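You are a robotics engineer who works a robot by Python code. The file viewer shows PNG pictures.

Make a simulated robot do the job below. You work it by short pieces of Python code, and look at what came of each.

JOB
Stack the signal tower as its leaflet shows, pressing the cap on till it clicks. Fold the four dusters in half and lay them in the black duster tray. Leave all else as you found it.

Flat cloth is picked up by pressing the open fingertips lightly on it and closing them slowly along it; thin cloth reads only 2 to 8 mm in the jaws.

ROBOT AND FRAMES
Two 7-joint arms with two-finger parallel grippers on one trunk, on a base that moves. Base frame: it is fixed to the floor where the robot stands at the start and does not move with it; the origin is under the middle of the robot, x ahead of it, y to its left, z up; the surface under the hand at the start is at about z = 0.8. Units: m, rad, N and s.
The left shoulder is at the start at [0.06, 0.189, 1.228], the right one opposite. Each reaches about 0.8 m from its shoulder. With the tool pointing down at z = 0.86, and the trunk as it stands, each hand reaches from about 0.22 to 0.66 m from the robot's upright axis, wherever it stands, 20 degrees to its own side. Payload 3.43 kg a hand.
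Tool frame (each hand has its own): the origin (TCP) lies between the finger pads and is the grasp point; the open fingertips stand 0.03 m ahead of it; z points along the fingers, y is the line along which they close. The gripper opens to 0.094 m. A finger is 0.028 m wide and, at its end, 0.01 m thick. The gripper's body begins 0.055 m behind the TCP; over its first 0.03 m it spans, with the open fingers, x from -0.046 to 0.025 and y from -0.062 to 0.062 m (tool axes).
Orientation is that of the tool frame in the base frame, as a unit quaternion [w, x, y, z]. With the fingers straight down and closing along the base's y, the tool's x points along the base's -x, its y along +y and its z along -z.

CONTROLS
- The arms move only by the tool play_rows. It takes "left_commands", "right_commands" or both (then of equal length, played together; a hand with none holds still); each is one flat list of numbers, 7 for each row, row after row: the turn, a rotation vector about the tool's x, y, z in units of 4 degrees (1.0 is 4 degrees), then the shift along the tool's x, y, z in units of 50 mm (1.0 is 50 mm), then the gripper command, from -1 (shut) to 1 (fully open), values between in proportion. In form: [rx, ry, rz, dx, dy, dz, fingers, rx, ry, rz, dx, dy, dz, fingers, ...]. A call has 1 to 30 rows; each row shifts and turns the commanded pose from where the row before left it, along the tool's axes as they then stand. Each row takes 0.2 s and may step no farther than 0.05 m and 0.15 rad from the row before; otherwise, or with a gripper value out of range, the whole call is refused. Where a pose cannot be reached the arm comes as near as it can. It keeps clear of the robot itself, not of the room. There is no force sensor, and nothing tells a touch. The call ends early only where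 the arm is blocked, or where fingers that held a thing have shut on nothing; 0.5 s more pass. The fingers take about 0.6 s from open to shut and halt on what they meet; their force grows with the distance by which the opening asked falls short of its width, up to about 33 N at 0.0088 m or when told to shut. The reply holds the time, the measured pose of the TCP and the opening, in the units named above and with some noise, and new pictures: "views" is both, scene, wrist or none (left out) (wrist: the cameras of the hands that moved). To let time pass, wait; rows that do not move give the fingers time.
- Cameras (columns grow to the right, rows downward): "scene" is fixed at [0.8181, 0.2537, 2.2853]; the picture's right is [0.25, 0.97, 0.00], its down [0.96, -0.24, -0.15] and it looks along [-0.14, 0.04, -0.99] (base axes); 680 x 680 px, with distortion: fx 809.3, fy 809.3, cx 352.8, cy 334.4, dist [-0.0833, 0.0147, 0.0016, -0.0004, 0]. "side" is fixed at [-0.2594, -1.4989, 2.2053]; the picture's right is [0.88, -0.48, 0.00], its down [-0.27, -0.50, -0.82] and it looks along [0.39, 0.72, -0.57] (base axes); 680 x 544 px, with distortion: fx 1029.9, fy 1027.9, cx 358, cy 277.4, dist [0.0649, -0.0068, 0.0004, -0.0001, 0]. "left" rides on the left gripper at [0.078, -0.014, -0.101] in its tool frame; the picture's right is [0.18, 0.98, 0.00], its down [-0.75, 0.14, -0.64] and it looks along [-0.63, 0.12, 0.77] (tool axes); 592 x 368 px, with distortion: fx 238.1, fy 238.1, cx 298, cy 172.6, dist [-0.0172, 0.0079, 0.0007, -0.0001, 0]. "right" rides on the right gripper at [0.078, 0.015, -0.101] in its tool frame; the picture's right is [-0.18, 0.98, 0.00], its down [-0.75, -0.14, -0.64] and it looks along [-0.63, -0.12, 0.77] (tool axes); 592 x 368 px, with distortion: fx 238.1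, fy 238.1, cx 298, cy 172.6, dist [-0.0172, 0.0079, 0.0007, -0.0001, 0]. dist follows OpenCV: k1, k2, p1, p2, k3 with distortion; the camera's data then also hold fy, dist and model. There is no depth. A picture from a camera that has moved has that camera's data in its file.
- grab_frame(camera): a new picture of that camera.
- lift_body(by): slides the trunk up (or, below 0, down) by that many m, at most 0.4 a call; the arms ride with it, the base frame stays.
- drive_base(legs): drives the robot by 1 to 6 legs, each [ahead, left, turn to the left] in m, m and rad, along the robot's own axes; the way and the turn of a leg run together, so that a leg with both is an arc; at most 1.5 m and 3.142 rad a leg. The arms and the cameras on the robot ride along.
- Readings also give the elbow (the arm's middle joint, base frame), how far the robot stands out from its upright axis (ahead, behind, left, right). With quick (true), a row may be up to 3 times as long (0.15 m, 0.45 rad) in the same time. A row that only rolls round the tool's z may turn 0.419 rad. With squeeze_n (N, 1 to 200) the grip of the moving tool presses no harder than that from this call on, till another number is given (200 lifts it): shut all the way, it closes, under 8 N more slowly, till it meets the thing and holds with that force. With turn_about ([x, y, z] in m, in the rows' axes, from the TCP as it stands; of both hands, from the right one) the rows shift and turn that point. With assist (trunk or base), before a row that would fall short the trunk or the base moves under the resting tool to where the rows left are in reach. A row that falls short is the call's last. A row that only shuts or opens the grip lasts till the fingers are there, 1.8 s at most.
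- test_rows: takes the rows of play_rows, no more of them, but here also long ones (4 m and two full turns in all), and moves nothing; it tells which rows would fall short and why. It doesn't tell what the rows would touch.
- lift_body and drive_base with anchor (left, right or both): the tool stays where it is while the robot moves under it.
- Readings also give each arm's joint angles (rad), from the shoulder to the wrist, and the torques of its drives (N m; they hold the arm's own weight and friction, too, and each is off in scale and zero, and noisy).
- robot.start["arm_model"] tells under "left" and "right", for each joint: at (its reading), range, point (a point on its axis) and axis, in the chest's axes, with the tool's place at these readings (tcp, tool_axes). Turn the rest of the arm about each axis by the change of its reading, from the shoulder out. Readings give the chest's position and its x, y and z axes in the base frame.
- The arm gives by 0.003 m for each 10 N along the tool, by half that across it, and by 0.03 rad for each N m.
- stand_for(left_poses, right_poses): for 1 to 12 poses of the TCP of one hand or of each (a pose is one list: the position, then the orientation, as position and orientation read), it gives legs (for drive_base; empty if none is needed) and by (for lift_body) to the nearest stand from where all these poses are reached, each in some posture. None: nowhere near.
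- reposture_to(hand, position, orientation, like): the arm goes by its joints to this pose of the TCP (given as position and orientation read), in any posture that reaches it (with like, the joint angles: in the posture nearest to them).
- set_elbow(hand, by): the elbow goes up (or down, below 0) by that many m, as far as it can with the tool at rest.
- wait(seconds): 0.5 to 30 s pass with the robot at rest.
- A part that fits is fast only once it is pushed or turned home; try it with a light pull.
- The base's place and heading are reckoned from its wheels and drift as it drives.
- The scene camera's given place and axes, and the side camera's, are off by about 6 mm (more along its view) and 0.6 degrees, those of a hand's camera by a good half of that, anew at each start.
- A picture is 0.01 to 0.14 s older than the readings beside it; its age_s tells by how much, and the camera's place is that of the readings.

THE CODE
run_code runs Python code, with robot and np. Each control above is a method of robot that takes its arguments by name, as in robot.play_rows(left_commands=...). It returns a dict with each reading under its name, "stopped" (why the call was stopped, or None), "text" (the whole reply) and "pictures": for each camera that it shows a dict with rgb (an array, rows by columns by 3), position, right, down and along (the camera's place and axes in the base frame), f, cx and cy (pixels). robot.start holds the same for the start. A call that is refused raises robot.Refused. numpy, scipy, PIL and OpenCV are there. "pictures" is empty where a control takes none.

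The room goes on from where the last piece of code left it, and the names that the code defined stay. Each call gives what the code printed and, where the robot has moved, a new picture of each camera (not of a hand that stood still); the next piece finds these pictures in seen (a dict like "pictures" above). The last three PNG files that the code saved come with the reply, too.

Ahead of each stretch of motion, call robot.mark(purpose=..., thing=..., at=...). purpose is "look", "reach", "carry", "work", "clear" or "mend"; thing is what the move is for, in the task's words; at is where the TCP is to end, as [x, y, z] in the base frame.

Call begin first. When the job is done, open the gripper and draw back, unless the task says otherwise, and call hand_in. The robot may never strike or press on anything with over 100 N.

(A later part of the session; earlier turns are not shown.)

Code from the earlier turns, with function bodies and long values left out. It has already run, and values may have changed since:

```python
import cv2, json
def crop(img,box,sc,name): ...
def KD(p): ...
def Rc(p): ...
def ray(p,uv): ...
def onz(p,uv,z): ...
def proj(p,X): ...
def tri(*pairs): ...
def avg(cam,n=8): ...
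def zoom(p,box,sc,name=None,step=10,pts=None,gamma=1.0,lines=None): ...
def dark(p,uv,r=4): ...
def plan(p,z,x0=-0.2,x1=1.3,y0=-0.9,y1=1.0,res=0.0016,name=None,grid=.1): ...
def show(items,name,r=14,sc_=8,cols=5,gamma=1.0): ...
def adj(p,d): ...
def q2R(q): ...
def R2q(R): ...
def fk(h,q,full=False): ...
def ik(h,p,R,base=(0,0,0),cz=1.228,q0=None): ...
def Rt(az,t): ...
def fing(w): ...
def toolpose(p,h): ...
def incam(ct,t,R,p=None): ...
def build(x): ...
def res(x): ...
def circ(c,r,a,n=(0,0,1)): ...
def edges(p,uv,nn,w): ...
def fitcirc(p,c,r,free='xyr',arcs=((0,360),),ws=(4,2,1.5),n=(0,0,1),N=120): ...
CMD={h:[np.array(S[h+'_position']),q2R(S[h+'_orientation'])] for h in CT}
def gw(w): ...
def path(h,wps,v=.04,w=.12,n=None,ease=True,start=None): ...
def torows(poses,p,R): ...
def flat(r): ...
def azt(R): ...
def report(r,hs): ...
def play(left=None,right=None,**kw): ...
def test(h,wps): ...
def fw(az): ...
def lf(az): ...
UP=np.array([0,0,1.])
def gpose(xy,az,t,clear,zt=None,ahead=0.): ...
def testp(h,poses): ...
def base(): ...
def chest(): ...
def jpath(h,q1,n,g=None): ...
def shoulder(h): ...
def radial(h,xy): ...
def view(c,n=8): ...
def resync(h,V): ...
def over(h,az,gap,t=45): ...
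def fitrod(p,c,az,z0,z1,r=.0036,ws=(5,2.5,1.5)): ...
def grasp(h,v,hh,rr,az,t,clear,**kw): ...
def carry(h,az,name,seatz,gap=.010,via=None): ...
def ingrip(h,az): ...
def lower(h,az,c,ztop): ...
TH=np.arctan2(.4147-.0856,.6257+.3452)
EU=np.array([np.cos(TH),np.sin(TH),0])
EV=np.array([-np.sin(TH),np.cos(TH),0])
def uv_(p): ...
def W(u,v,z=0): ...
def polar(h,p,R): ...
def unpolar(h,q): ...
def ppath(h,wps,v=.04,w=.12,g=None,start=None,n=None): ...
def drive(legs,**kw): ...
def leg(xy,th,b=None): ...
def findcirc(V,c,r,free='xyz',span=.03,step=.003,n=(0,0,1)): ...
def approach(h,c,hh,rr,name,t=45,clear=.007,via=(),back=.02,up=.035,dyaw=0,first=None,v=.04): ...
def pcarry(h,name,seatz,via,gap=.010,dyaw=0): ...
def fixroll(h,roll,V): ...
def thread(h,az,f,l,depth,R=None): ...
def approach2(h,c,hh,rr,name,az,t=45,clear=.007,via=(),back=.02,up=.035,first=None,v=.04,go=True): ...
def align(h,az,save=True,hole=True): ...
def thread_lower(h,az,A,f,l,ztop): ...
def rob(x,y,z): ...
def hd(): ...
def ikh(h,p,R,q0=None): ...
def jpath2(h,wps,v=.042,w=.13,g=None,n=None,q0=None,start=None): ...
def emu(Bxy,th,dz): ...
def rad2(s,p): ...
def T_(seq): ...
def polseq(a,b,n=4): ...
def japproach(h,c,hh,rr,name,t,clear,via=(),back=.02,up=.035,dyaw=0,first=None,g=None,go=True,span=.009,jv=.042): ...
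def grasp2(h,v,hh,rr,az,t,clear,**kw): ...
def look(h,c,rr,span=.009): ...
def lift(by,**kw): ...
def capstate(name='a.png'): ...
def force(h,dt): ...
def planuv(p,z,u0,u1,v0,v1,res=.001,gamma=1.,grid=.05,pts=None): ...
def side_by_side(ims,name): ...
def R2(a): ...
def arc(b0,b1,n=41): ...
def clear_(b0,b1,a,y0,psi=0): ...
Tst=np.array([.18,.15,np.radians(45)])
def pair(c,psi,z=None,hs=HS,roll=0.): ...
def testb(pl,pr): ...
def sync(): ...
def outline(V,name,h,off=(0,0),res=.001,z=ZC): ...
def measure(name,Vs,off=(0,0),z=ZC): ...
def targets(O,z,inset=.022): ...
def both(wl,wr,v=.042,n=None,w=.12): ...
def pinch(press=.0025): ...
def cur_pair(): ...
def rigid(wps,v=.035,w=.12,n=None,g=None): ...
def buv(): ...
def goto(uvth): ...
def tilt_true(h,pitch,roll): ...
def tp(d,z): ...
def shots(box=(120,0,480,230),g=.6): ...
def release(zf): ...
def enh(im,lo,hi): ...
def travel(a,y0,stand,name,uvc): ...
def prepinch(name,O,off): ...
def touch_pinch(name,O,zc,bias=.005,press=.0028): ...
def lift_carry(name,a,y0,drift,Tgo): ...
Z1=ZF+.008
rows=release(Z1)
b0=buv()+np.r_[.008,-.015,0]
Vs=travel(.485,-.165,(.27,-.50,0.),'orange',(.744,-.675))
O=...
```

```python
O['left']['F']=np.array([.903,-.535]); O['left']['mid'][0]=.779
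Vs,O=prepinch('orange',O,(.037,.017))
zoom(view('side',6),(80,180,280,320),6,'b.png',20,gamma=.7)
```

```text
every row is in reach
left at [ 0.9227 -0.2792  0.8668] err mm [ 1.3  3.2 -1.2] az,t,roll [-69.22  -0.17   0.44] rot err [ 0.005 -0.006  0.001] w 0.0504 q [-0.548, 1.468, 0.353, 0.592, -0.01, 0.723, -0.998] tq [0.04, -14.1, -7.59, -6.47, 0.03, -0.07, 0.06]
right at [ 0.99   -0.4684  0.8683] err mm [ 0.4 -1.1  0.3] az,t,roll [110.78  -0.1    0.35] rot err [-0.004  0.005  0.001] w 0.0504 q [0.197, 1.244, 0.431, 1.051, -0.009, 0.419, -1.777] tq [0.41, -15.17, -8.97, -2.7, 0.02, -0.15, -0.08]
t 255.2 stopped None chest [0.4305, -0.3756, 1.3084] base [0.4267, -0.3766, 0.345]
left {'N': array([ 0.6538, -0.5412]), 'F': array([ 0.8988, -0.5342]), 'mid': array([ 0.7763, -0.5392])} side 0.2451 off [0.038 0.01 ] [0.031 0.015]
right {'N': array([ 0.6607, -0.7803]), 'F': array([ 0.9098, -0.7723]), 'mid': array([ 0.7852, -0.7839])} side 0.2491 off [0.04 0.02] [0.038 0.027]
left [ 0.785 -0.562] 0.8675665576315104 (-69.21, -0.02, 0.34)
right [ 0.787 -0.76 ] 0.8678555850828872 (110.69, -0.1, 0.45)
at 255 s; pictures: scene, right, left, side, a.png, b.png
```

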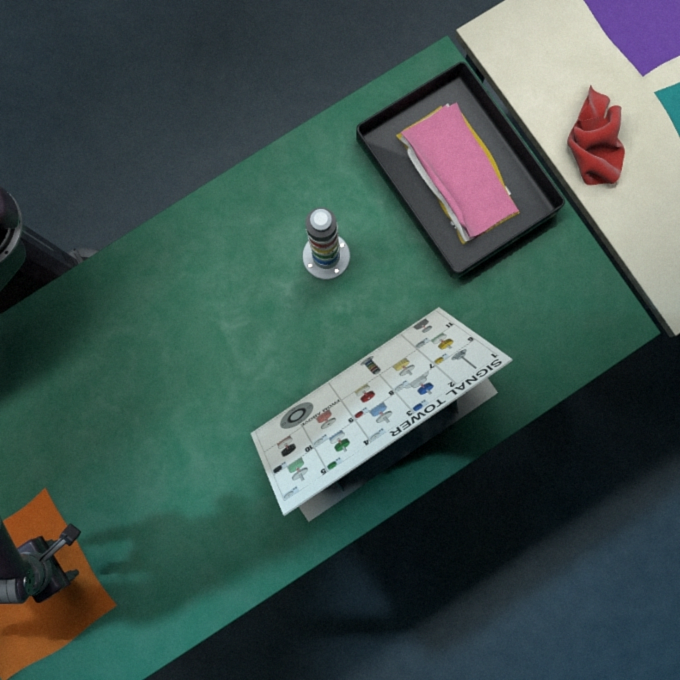

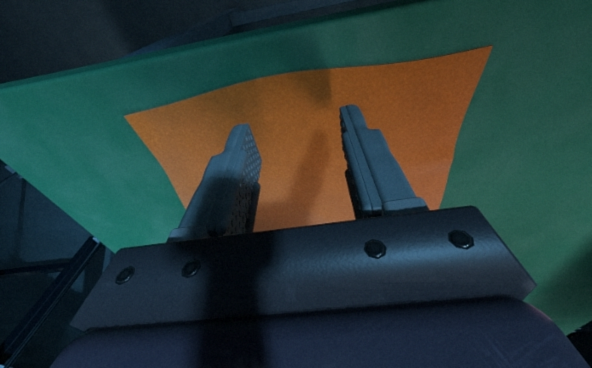

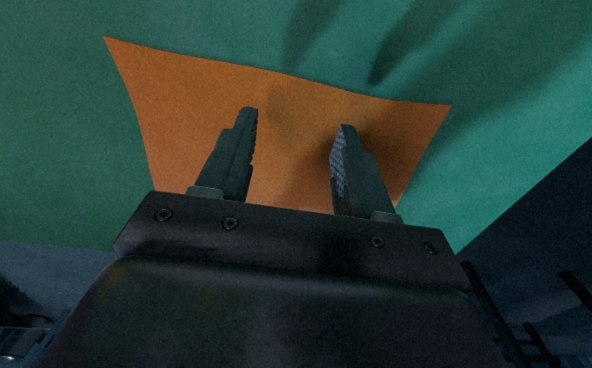

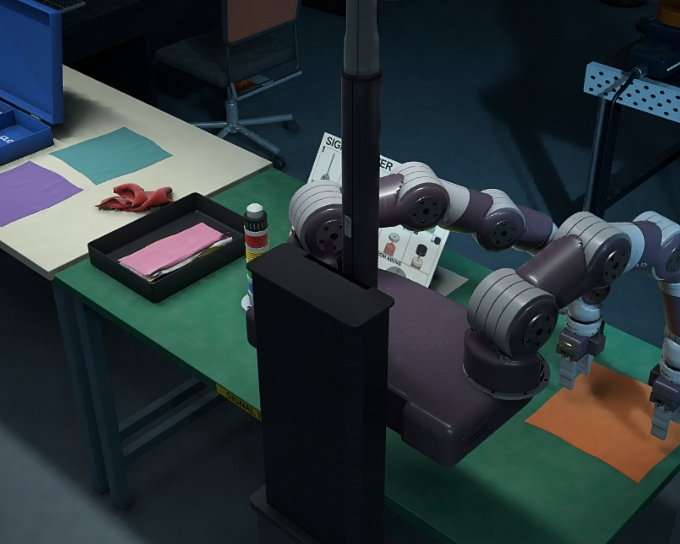

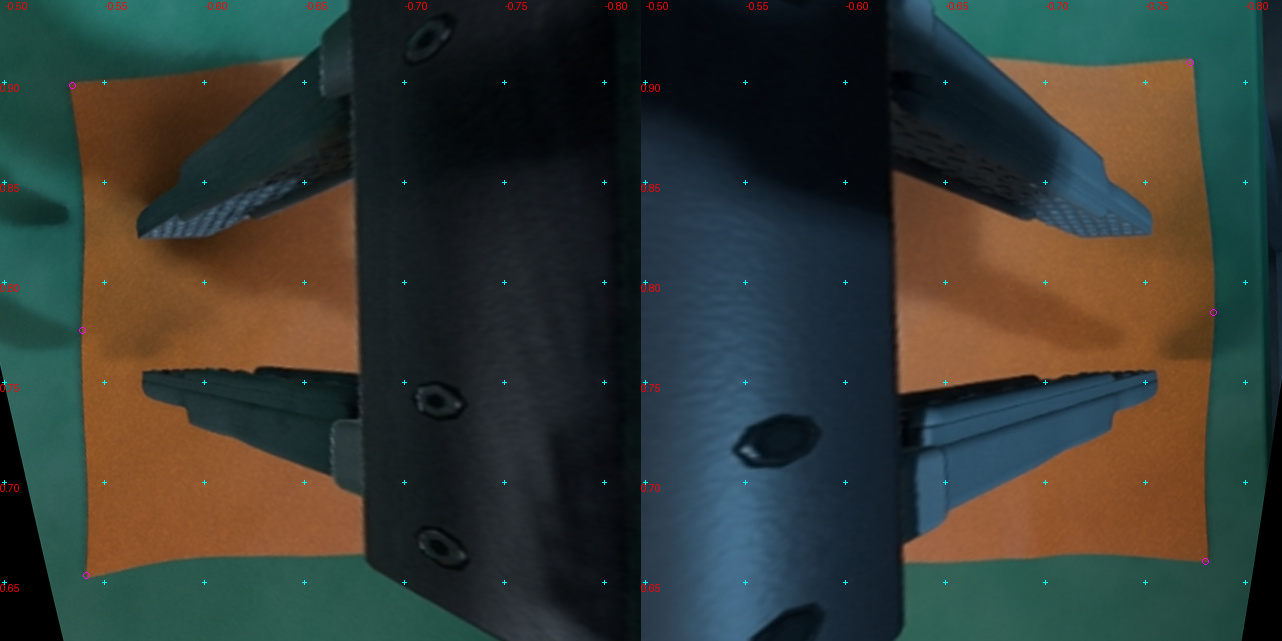

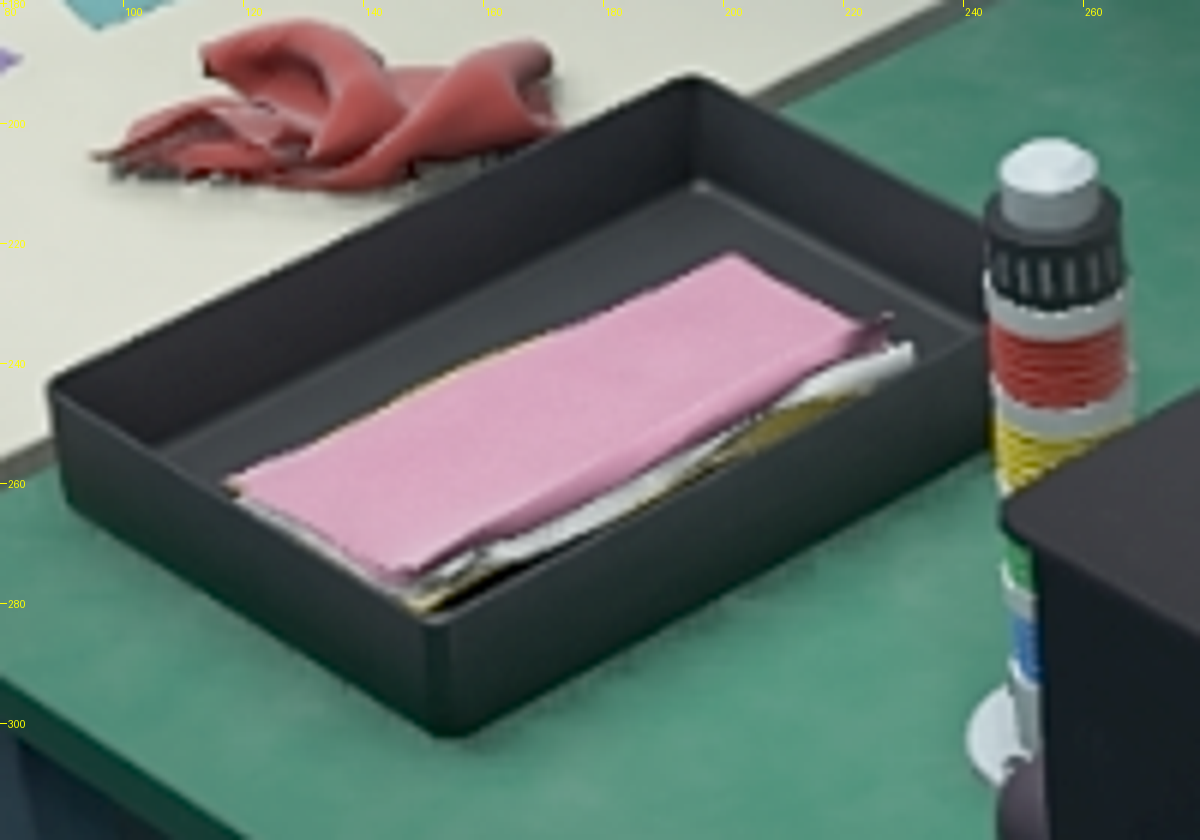

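```python
O['left']['mid'][0]=.7755
Vs=touch_pinch('orange',O,dict(left=.8283,right=.8305),bias=.0035)
```

```text
left at [ 0.9177 -0.2798  0.8276] err mm [-0.2  1.7  2.1] az,t,roll [-69.32  -0.1    0.35] rot err [ 0.004 -0.005 -0.001] w 0.0497 q [-0.55, 1.665, 0.251, 0.473, -0.007, 0.747, -0.998] tq [-0.45, -10.86, -5.8, -5.35, 0.13, -0.01, 0.06]
right at [ 0.9923 -0.4693  0.8302] err mm [ 0.7 -0.9  2.5] az,t,roll [110.78  -0.1    0.35] rot err [-0.004  0.005  0.001] w 0.0504 q [0.201, 1.403, 0.384, 0.922, -0.01, 0.438, -1.778] tq [0.42, -13.25, -8.5, -3.02, 0.02, -0.47, -0.1]
t 257.1 stopped None chest [0.4291, -0.3757, 1.3086] base [0.4267, -0.3766, 0.345]
left pressed in mm 2.7 force -5.9
right pressed in mm 2.1 force -3.1
left at [ 0.9168 -0.2801  0.8274] err mm [-1.1  1.4  2. ] az,t,roll [-69.38  -0.04   0.25] rot err [ 0.002 -0.004 -0.002] w 0.0022 q [-0.55, 1.665, 0.251, 0.475, -0.007, 0.745, -1.002] tq [0.96, -12.37, -7.23, -6.67, -0.27, -0.54, 0.01]
right at [ 0.9916 -0.4695  0.83  ] err mm [ 0.  -1.1  3. ] az,t,roll [110.62  -0.07   0.51] rot err [-0.004  0.008 -0.002] w 0.0022 q [0.201, 1.405, 0.382, 0.92, -0.01, 0.44, -1.775] tq [-0.39, -13.79, -8.57, -3.13, 0.06, -0.62, -0.06]
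t 261.4 stopped None chest [0.4285, -0.3763, 1.3085] base [0.4266, -0.3766, 0.345]
left [ 0.7787 -0.5607]
right [ 0.788  -0.7617]
at 261 s; pictures: scene, right, left, side, a.png
```

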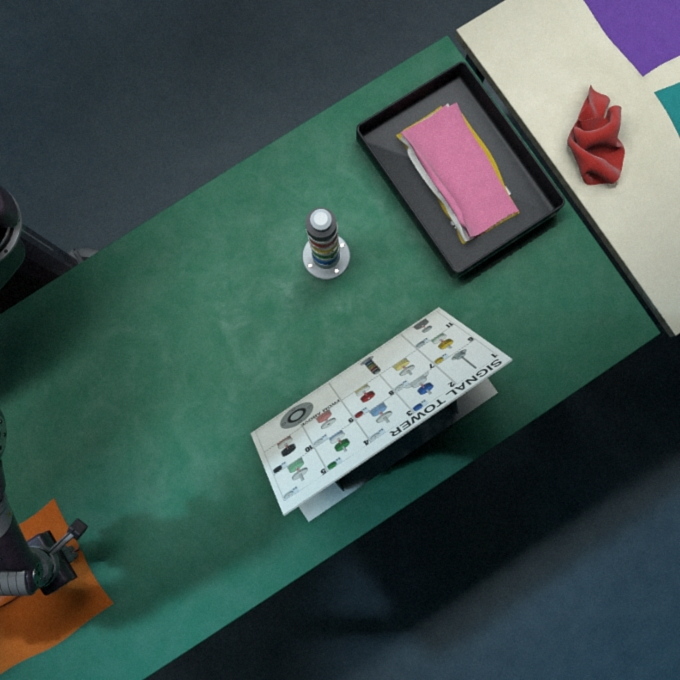

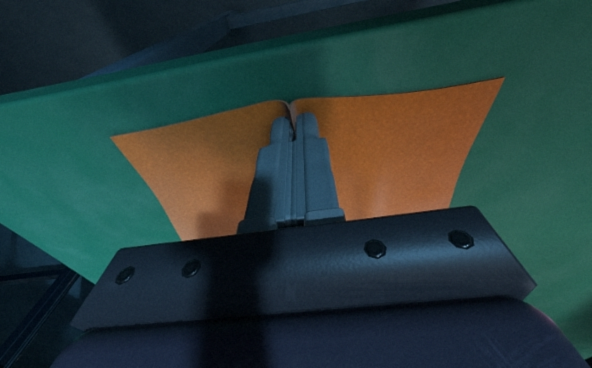

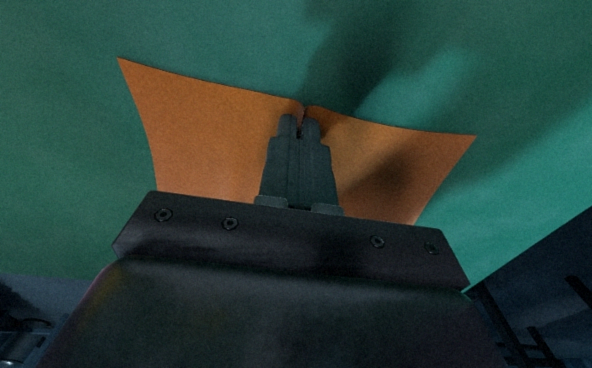

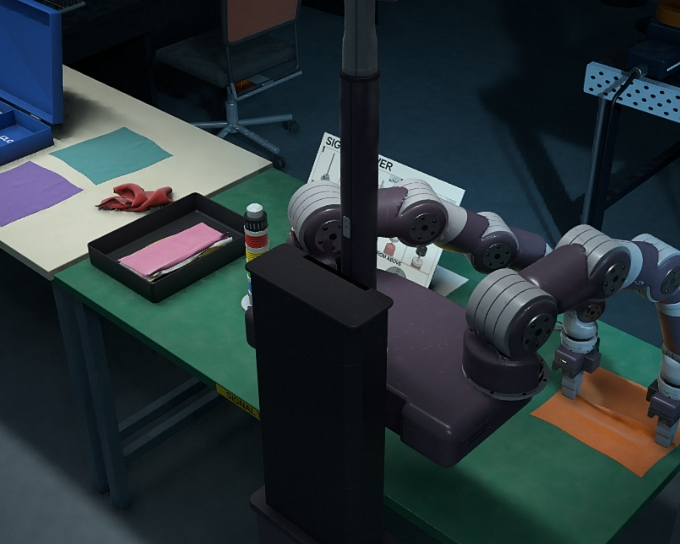

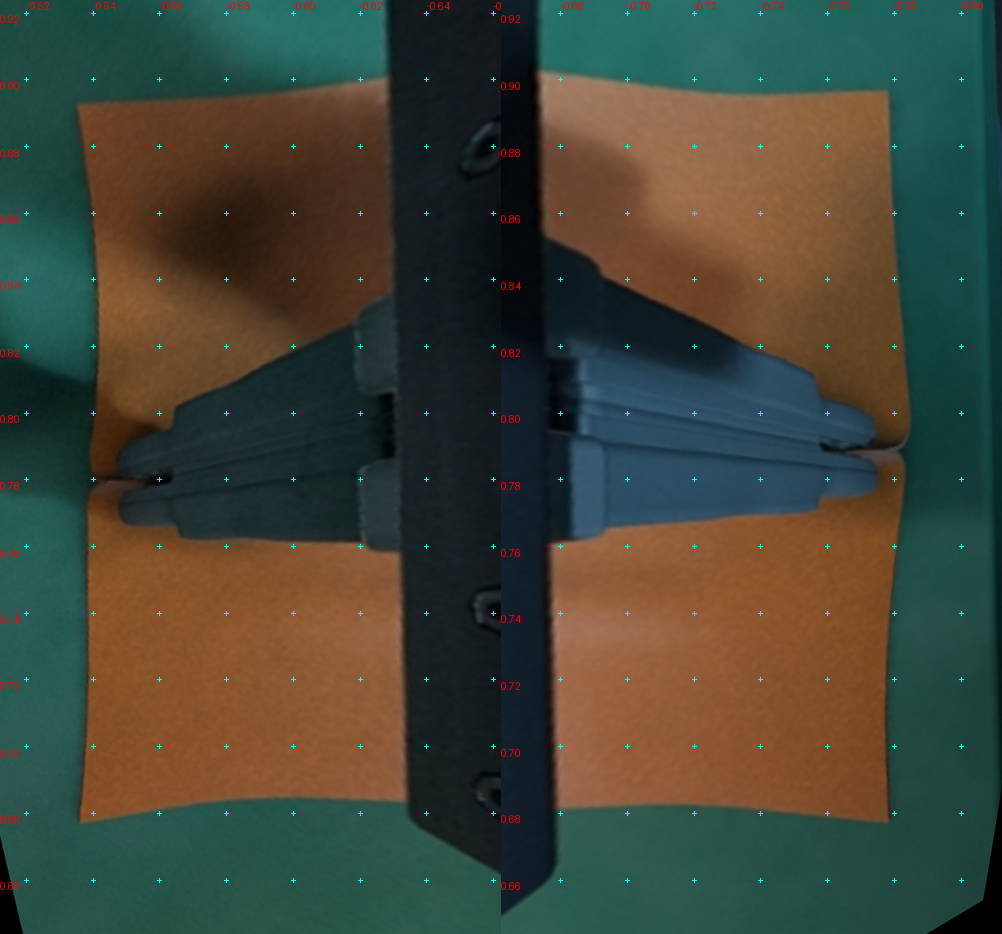

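```python
b=buv()-np.r_[.037,.017,0]; print(b)
for a in(.38,.40,.42,.44,.46):
    for y0 in(0.03,0,-.03,-.06,-.1):
        print(a,y0,clear_(b,Tst,a,y0),clear_(b,np.array([.195,.15,.74]),a,y0))
```

```text
[ 0.246  -0.511   0.0182]
0.38 0.03 (array([0.004, 0.11 , 0.05 ]), array([0.427, 0.44 ])) (array([0.01 , 0.107, 0.05 ]), array([0.455, 0.428]))
0.38 0 (array([0.006, 0.101, 0.05 ]), array([0.449, 0.419])) (array([0.013, 0.098, 0.05 ]), array([0.476, 0.406]))
0.38 -0.03 (array([0.009, 0.092, 0.05 ]), array([0.47 , 0.397])) (array([0.018, 0.089, 0.05 ]), array([0.496, 0.384]))
0.38 -0.06 (array([0.014, 0.082, 0.05 ]), array([0.491, 0.376])) (array([0.022, 0.079, 0.05 ]), array([0.516, 0.362]))
0.38 -0.1 (array([0.02 , 0.067, 0.05 ]), array([0.519, 0.348])) (array([0.03 , 0.065, 0.05 ]), array([0.543, 0.332]))
0.4 0.03 (array([0.023, 0.091, 0.05 ]), array([0.442, 0.454])) (array([0.03 , 0.088, 0.05 ]), array([0.47 , 0.442]))
0.4 0 (array([0.026, 0.082, 0.05 ]), array([0.463, 0.433])) (array([0.033, 0.08 , 0.05 ]), array([0.49, 0.42]))
0.4 -0.03 (array([0.029, 0.073, 0.05 ]), array([0.484, 0.412])) (array([0.037, 0.07 , 0.05 ]), array([0.511, 0.398]))
0.4 -0.06 (array([0.033, 0.063, 0.05 ]), array([0.505, 0.39 ])) (array([0.042, 0.06 , 0.05 ]), array([0.531, 0.375]))
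0.4 -0.1 (array([0.04 , 0.049, 0.05 ]), array([0.534, 0.362])) (array([0.049, 0.047, 0.05 ]), array([0.558, 0.346]))
0.42 0.03 (array([0.043, 0.072, 0.05 ]), array([0.456, 0.468])) (array([0.05 , 0.069, 0.05 ]), array([0.485, 0.455]))
0.42 0 (array([0.046, 0.063, 0.05 ]), array([0.477, 0.447])) (array([0.053, 0.06 , 0.05 ]), array([0.505, 0.433]))
0.42 -0.03 (array([0.049, 0.054, 0.05 ]), array([0.498, 0.426])) (array([0.057, 0.052, 0.05 ]), array([0.525, 0.411]))
0.42 -0.06 (array([0.053, 0.044, 0.05 ]), array([0.519, 0.405])) (array([0.062, 0.042, 0.05 ]), array([0.546, 0.389]))
0.42 -0.1 (array([0.06 , 0.031, 0.05 ]), array([0.548, 0.376])) (array([0.068, 0.027, 0.05 ]), array([0.573, 0.359]))
0.44 0.03 (array([0.062, 0.053, 0.05 ]), array([0.47 , 0.482])) (array([0.07 , 0.049, 0.05 ]), array([0.5  , 0.469]))
0.44 0 (array([0.066, 0.044, 0.05 ]), array([0.491, 0.461])) (array([0.073, 0.041, 0.05 ]), array([0.52 , 0.447]))
0.44 -0.03 (array([0.069, 0.035, 0.05 ]), array([0.512, 0.44 ])) (array([0.076, 0.032, 0.05 ]), array([0.54 , 0.425]))
0.44 -0.06 (array([0.073, 0.026, 0.05 ]), array([0.534, 0.419])) (array([0.081, 0.023, 0.05 ]), array([0.56 , 0.402]))
0.44 -0.1 (array([0.08 , 0.013, 0.05 ]), array([0.562, 0.39 ])) (array([0.088, 0.009, 0.05 ]), array([0.587, 0.373]))
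0.46 0.03 (array([0.082, 0.033, 0.05 ]), array([0.484, 0.496])) (array([0.09, 0.03, 0.05]), array([0.514, 0.482]))
0.46 0 (array([0.085, 0.026, 0.05 ]), array([0.505, 0.475])) (array([0.093, 0.022, 0.05 ]), array([0.535, 0.46 ]))
0.46 -0.03 (array([0.089, 0.017, 0.05 ]), array([0.526, 0.454])) (array([0.096, 0.013, 0.05 ]), array([0.555, 0.438]))
0.46 -0.06 (array([0.093, 0.007, 0.05 ]), array([0.548, 0.433])) (array([0.101, 0.003, 0.05 ]), array([0.575, 0.416]))
0.46 -0.1 (array([0.099, 0.   , 0.05 ]), array([0.576, 0.405])) (array([0.107, 0.   , 0.05 ]), array([0.602, 0.386]))
at 261 s; pictures: none, as the robot has not moved
```

```python
Vs=lift_carry('orange',.422,-.005,(.037,.017),Tst)
```

```text
clearances [0.048 0.059 0.05 ] [0.482 0.445]
every row is in reach 12
left at [ 0.7899 -0.1423  1.0287] err mm [-1.6  1.8 -0.5] az,t,roll [-70.88   0.15   0.39] rot err [-0.    -0.007  0.003] w 0.0022 q [-0.251, 0.436, 0.815, 1.484, 0.0, 0.398, -1.33] tq [-0.07, -9.63, -7.13, -4.21, -0.01, -0.03, 0.08]
right at [ 0.8604 -0.3331  1.0312] err mm [1.  0.  0.4] az,t,roll [109.12  -0.24   0.53] rot err [-0.007  0.007  0.003] w 0.0022 q [-0.225, 0.555, 0.585, 1.641, -0.005, 0.367, -1.33] tq [0.35, -12.02, -8.92, -2.4, 0.11, -0.15, -0.12]
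t 264.4 stopped None chest [0.4298, -0.3751, 1.3086] base [0.4267, -0.3766, 0.345]
left at [0.211  0.6459 1.0289] err mm [-10.1   0.1  -0.3] az,t,roll [-26.93  -0.11   0.45] rot err [ 0.008 -0.002  0.002] w 0.0022 q [-0.253, 0.433, 0.815, 1.487, -0.012, 0.396, -1.319] tq [-0.03, -9.79, -6.97, -4.55, 0.13, -0.04, 0.05]
right at [0.395  0.5588 1.0318] err mm [-6.3  1.8  1. ] az,t,roll [153.07   0.06   0.25] rot err [-0.003  0.003  0.002] w 0.0022 q [-0.225, 0.552, 0.586, 1.642, 0.002, 0.36, -1.332] tq [0.35, -12.07, -8.83, -2.43, -0.01, -0.17, -0.1]
t 269.0 stopped None chest [0.1147, 0.2288, 1.3084] base [0.1203, 0.2251, 1.113]
[0.186  0.175  0.7862]
left [0.408 0.542] 1.0298973022283566 (-26.89, -0.07, 0.4)
right [0.553 0.403] 1.0315437853067715 (153.06, 0.08, 0.24)
at 269 s; pictures: scene, right, left, side, b.png, a.png
```

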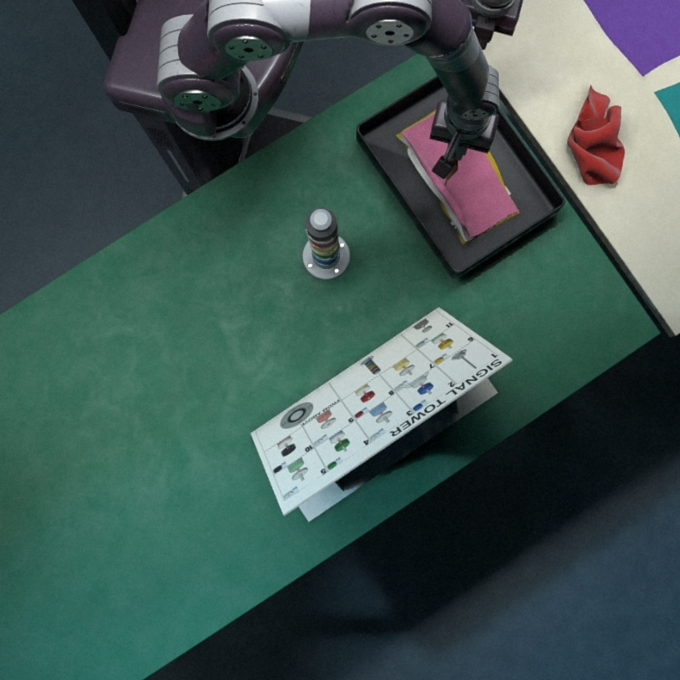

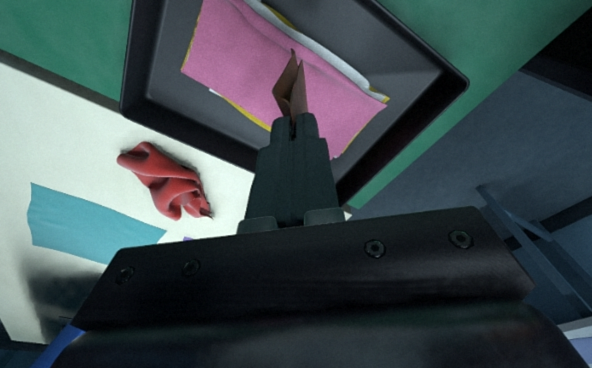

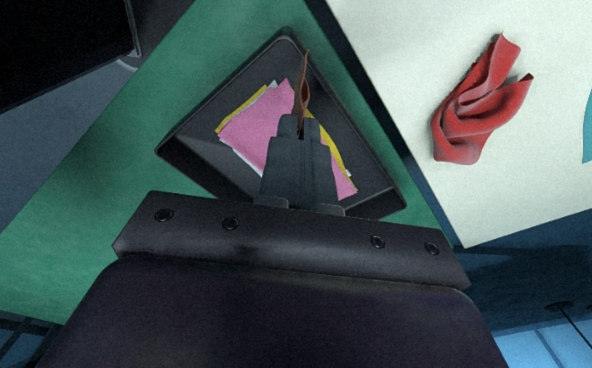

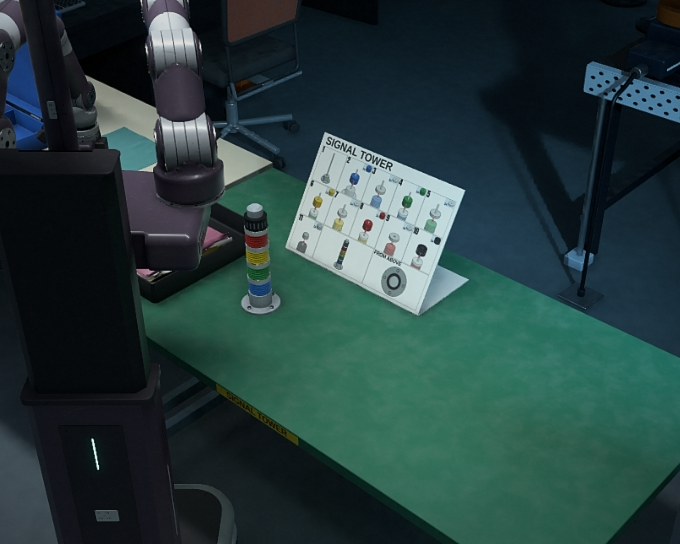

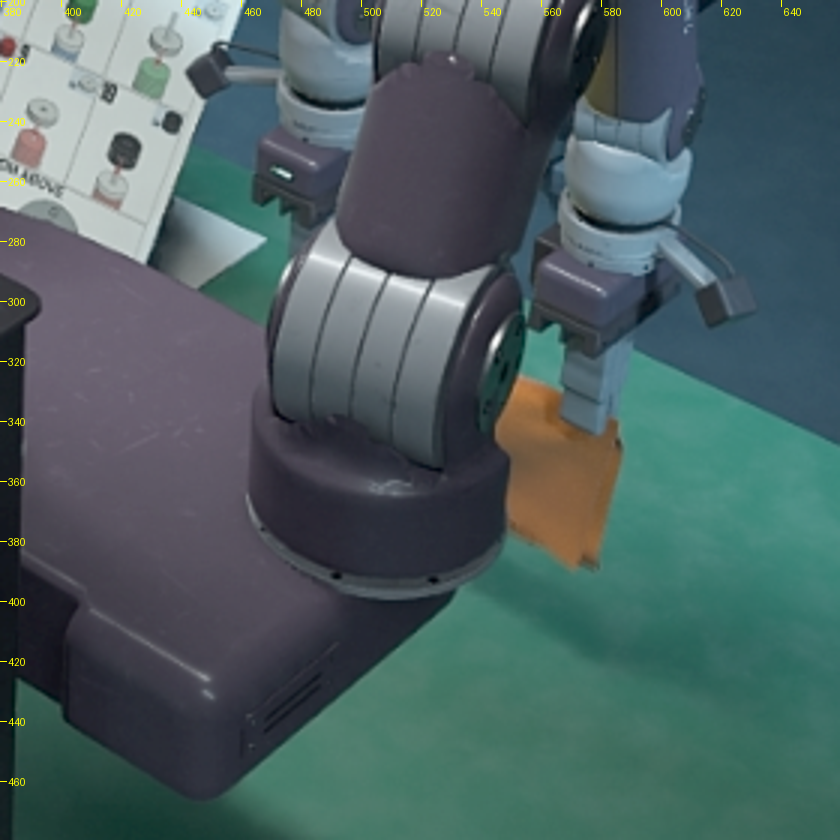

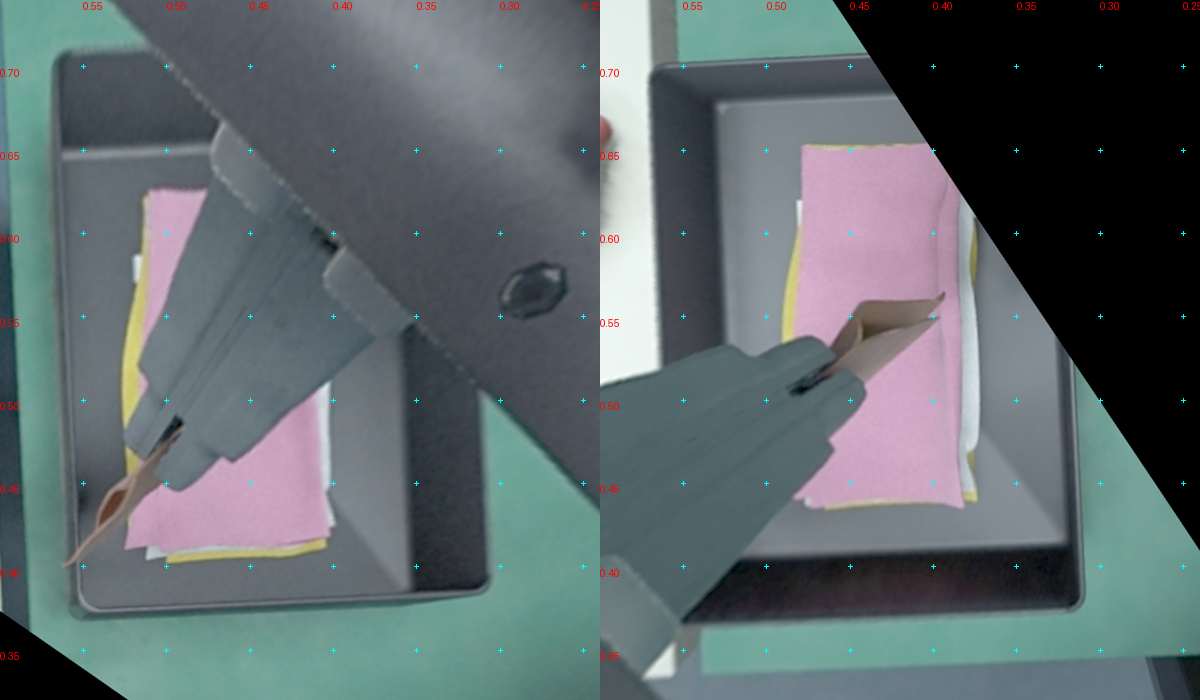

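```python
ims=[]
for z in(.81,.83):
    ims+= [planuv(Vs[h],z,.38,.50,.34,.54,res=.0005,gamma=.7,grid=.02) for h in('left','right')]
side_by_side(ims,'a.png')
TC=W(.541,.438); tpsi=np.degrees(TH)+92.3
out=rigid([tp(-.05,1.02),tp(-.058,.985),tp(-.046,.958),tp(-.02,.935),tp(.019,.895),tp(.049,.866),tp(.060,.853)],v=.03,w=.11)
print(testb(out['left'],out['right']),len(out['left']))
shots()
```

```text
every row is in reach 16
at 269 s; pictures: scene, side, a.png
```

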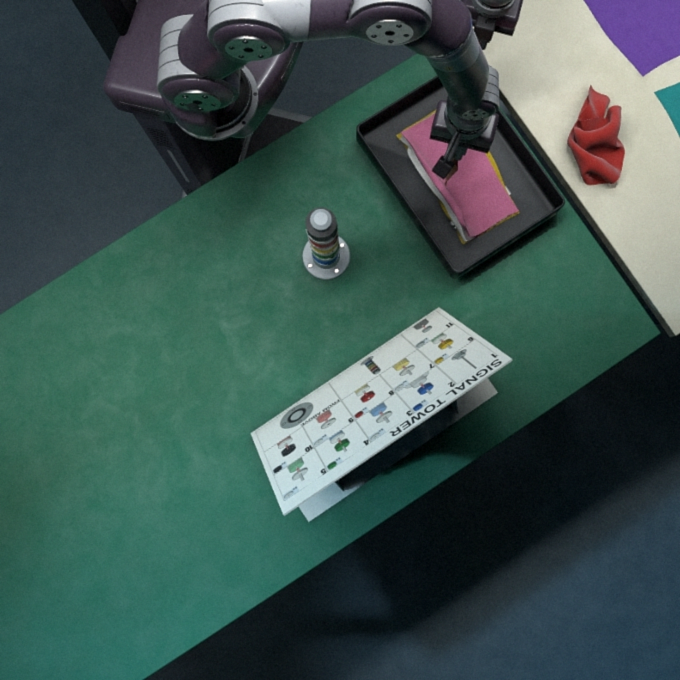

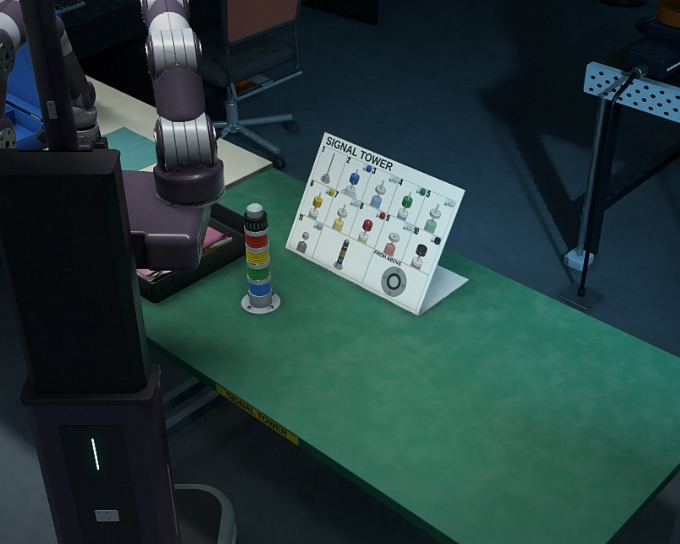

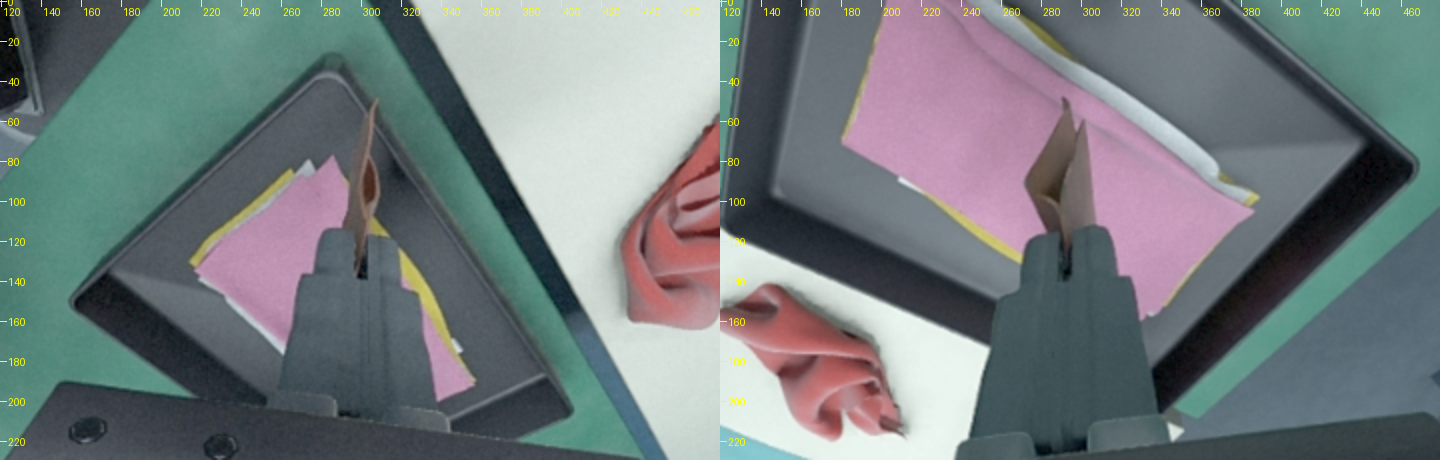

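```python
def ray_(V,px):
    K=np.array([[238.1,0,298],[0,238.1,172.6],[0,0,1]]); x,y=cv2.undistortPoints(np.array([[px]],float),K,np.array([-0.0172,0.0079,0.0007,-0.0001,0]))[0,0]
    d=np.array(V['right'])*x+np.array(V['down'])*y+np.array(V['along']); return np.array(V['position']),d/np.linalg.norm(d)
print([k for k in Vs['left']])
def tri_(a,b):
    A=np.zeros((3,3));y=np.zeros(3)
    for p,d in(ray_(Vs['left'],a),ray_(Vs['right'],b)):
        M=np.eye(3)-np.outer(d,d);A+=M;y+=M@p
    X=np.linalg.solve(A,y); return np.round([X@EU,X@EV,X[2]],4)
for n,a,b in[('pinkNR',(216,135),(387,104.5)),('yelNR',(214,131),(390,99)),('pinkFL',(357,192),(180,71)),('D',(350,175),(208,89)),('floorNR',(172,134),(442,71)),('rimNR',(155,150),(468,83))]:
    print(n,tri_(a,b))
```

```text
['position', 'right', 'down', 'along', 'f', 'cx', 'cy', 'fy', 'dist', 'model', 'age_s', 'rgb', 't', 'R']
pinkNR [0.4237 0.3854 0.8302]
yelNR [0.4198 0.3798 0.8186]
pinkFL [0.6629 0.4998 0.8145]
D [0.6261 0.5062 0.8059]
floorNR [0.3881 0.3178 0.8115]
rimNR [0.3838 0.3137 0.8575]
at 269 s; pictures: none, as the robot has not moved
```

```python
out=rigid([tp(-.048,1.022),tp(-.057,.985)],v=.03,w=.11)
txt=testb(out['left'],out['right']); print(txt,len(out['left']))
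if txt.startswith('every'):
    play(**out); Vs=shots()
    side_by_side([planuv(Vs[h],.825,.34,.74,.26,.60,res=.0006,gamma=.5) for h in('left','right')],'b.png')
```

```text
every row is in reach 10
left at [0.2984 0.5007 0.9824] err mm [-0.   1.5 -1.8] az,t,roll [19.    0.15  0.21] rot err [ 0.004 -0.001 -0.005] w 0.0022 q [-0.723, 0.529, 0.874, 1.454, -0.017, 0.279, -0.045] tq [0.14, -9.91, -6.54, -3.83, 0.06, -0.04, 0.05]
right at [0.488  0.57   0.9855] err mm [ 2.  -1.3 -0.3] az,t,roll [-160.77    0.34   -0.06] rot err [-0.001  0.006 -0.   ] w 0.0022 q [-0.012, 0.78, 0.539, 1.422, 0.007, 0.401, -2.36] tq [0.1, -13.42, -9.56, -2.75, -0.01, -0.21, -0.05]
t 271.8 stopped None chest [0.1165, 0.228, 1.3085] base [0.1203, 0.2251, 1.113]
at 272 s; pictures: scene, right, left, side, a.png, b.png
```

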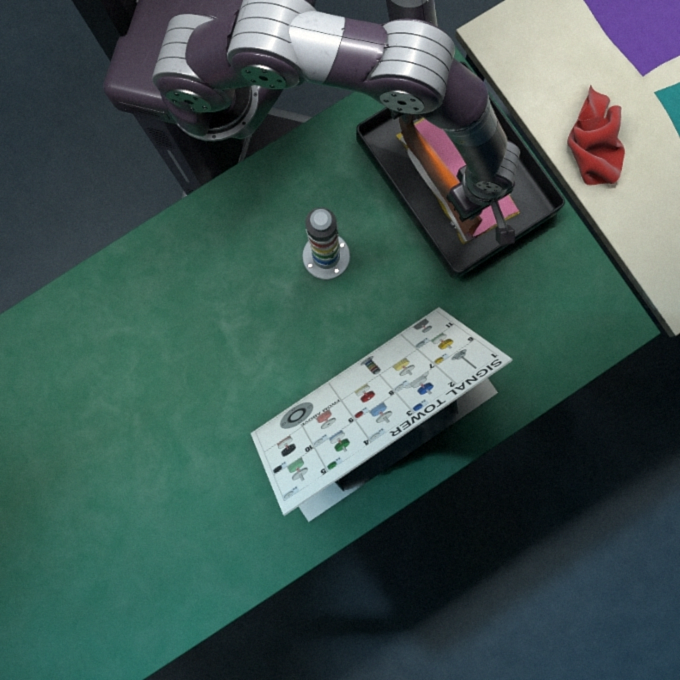

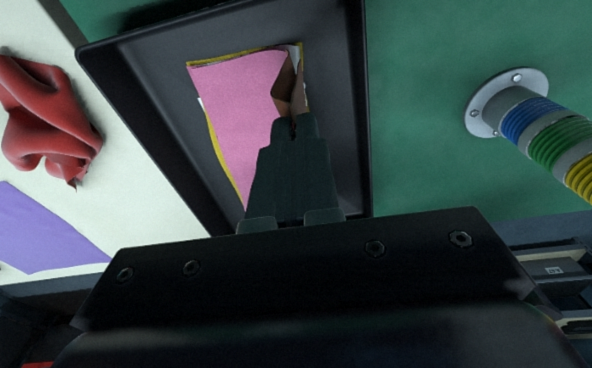

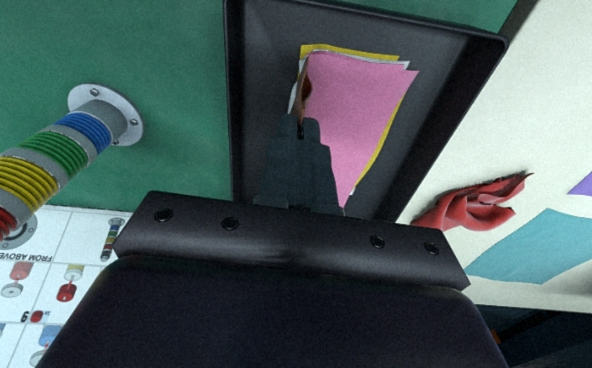

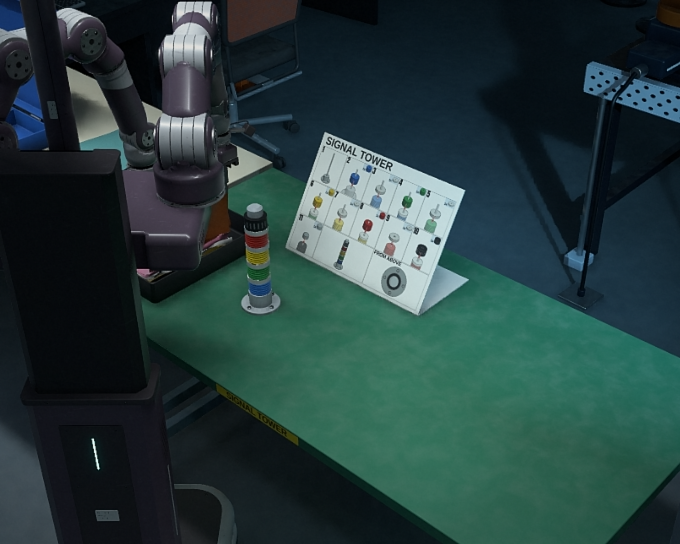

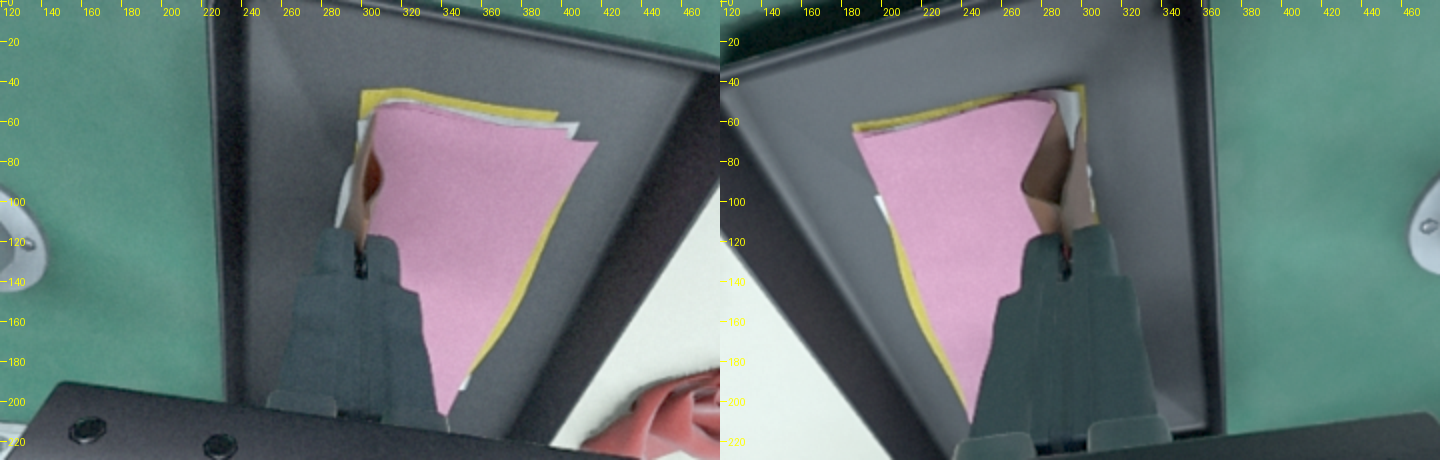

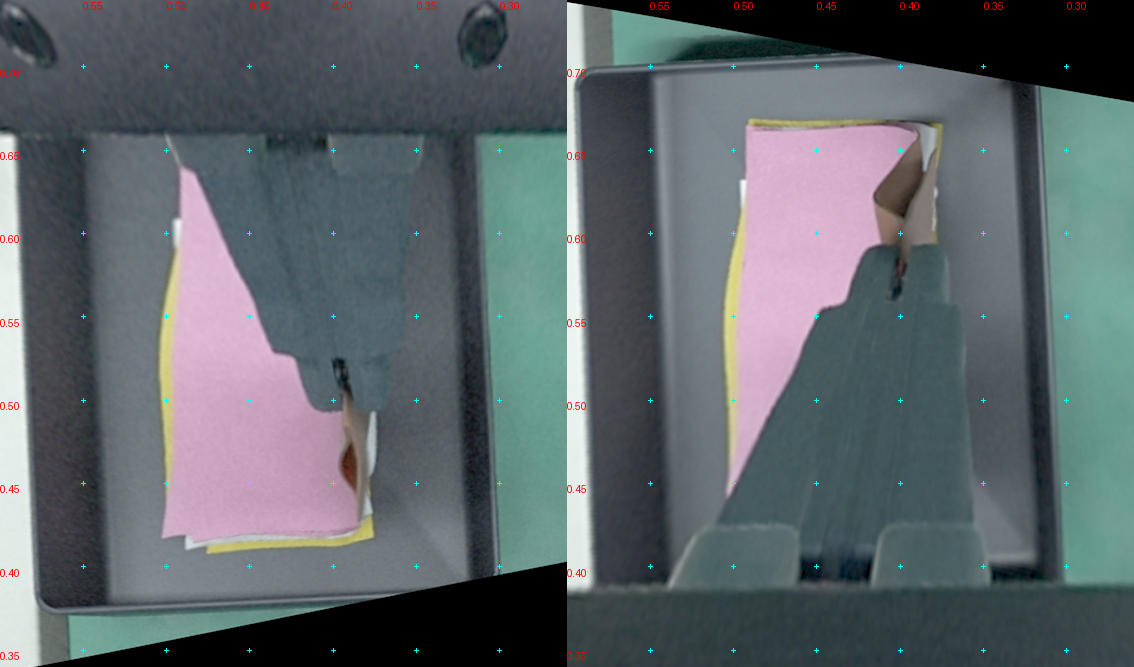

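```python
out=rigid([tp(-.042,.965),tp(-.016,.94),tp(.02,.899),tp(.05,.867),tp(.063,.852)],v=.018)
txt=testb(out['left'],out['right']); print(txt,len(out['left']))
if txt.startswith('every'):
    play(**out); Vs=shots((60,0,540,230))
    side_by_side([planuv(Vs[h],.82,.35,.73,.29,.59,res=.0006,gamma=.6) for h in('left','right')],'b.png')
```

```text
every row is in reach 11
left at [0.2551 0.6132 0.8501] err mm [-0.3  1.9 -1.1] az,t,roll [19.34  0.3   0.41] rot err [ 0.009 -0.003  0.001] w 0.0022 q [-0.398, 1.044, 0.799, 1.075, -0.026, 0.215, -0.356] tq [-0.08, -11.21, -5.96, -3.47, 0.05, 0.04, 0.11]
right at [0.4437 0.6819 0.8526] err mm [ 0.8 -1.4 -0.2] az,t,roll [-160.77    0.23   -0.04] rot err [-0.001  0.004 -0.   ] w 0.0022 q [-0.187, 1.527, 0.236, 0.719, 0.002, 0.66, -2.178] tq [0.33, -15.84, -10.02, -3.74, 0.06, -0.05, -0.17]
t 275.1 stopped None chest [0.116, 0.2286, 1.3084] base [0.1203, 0.225, 1.113]
at 275 s; pictures: scene, right, left, side, a.png, b.png
```

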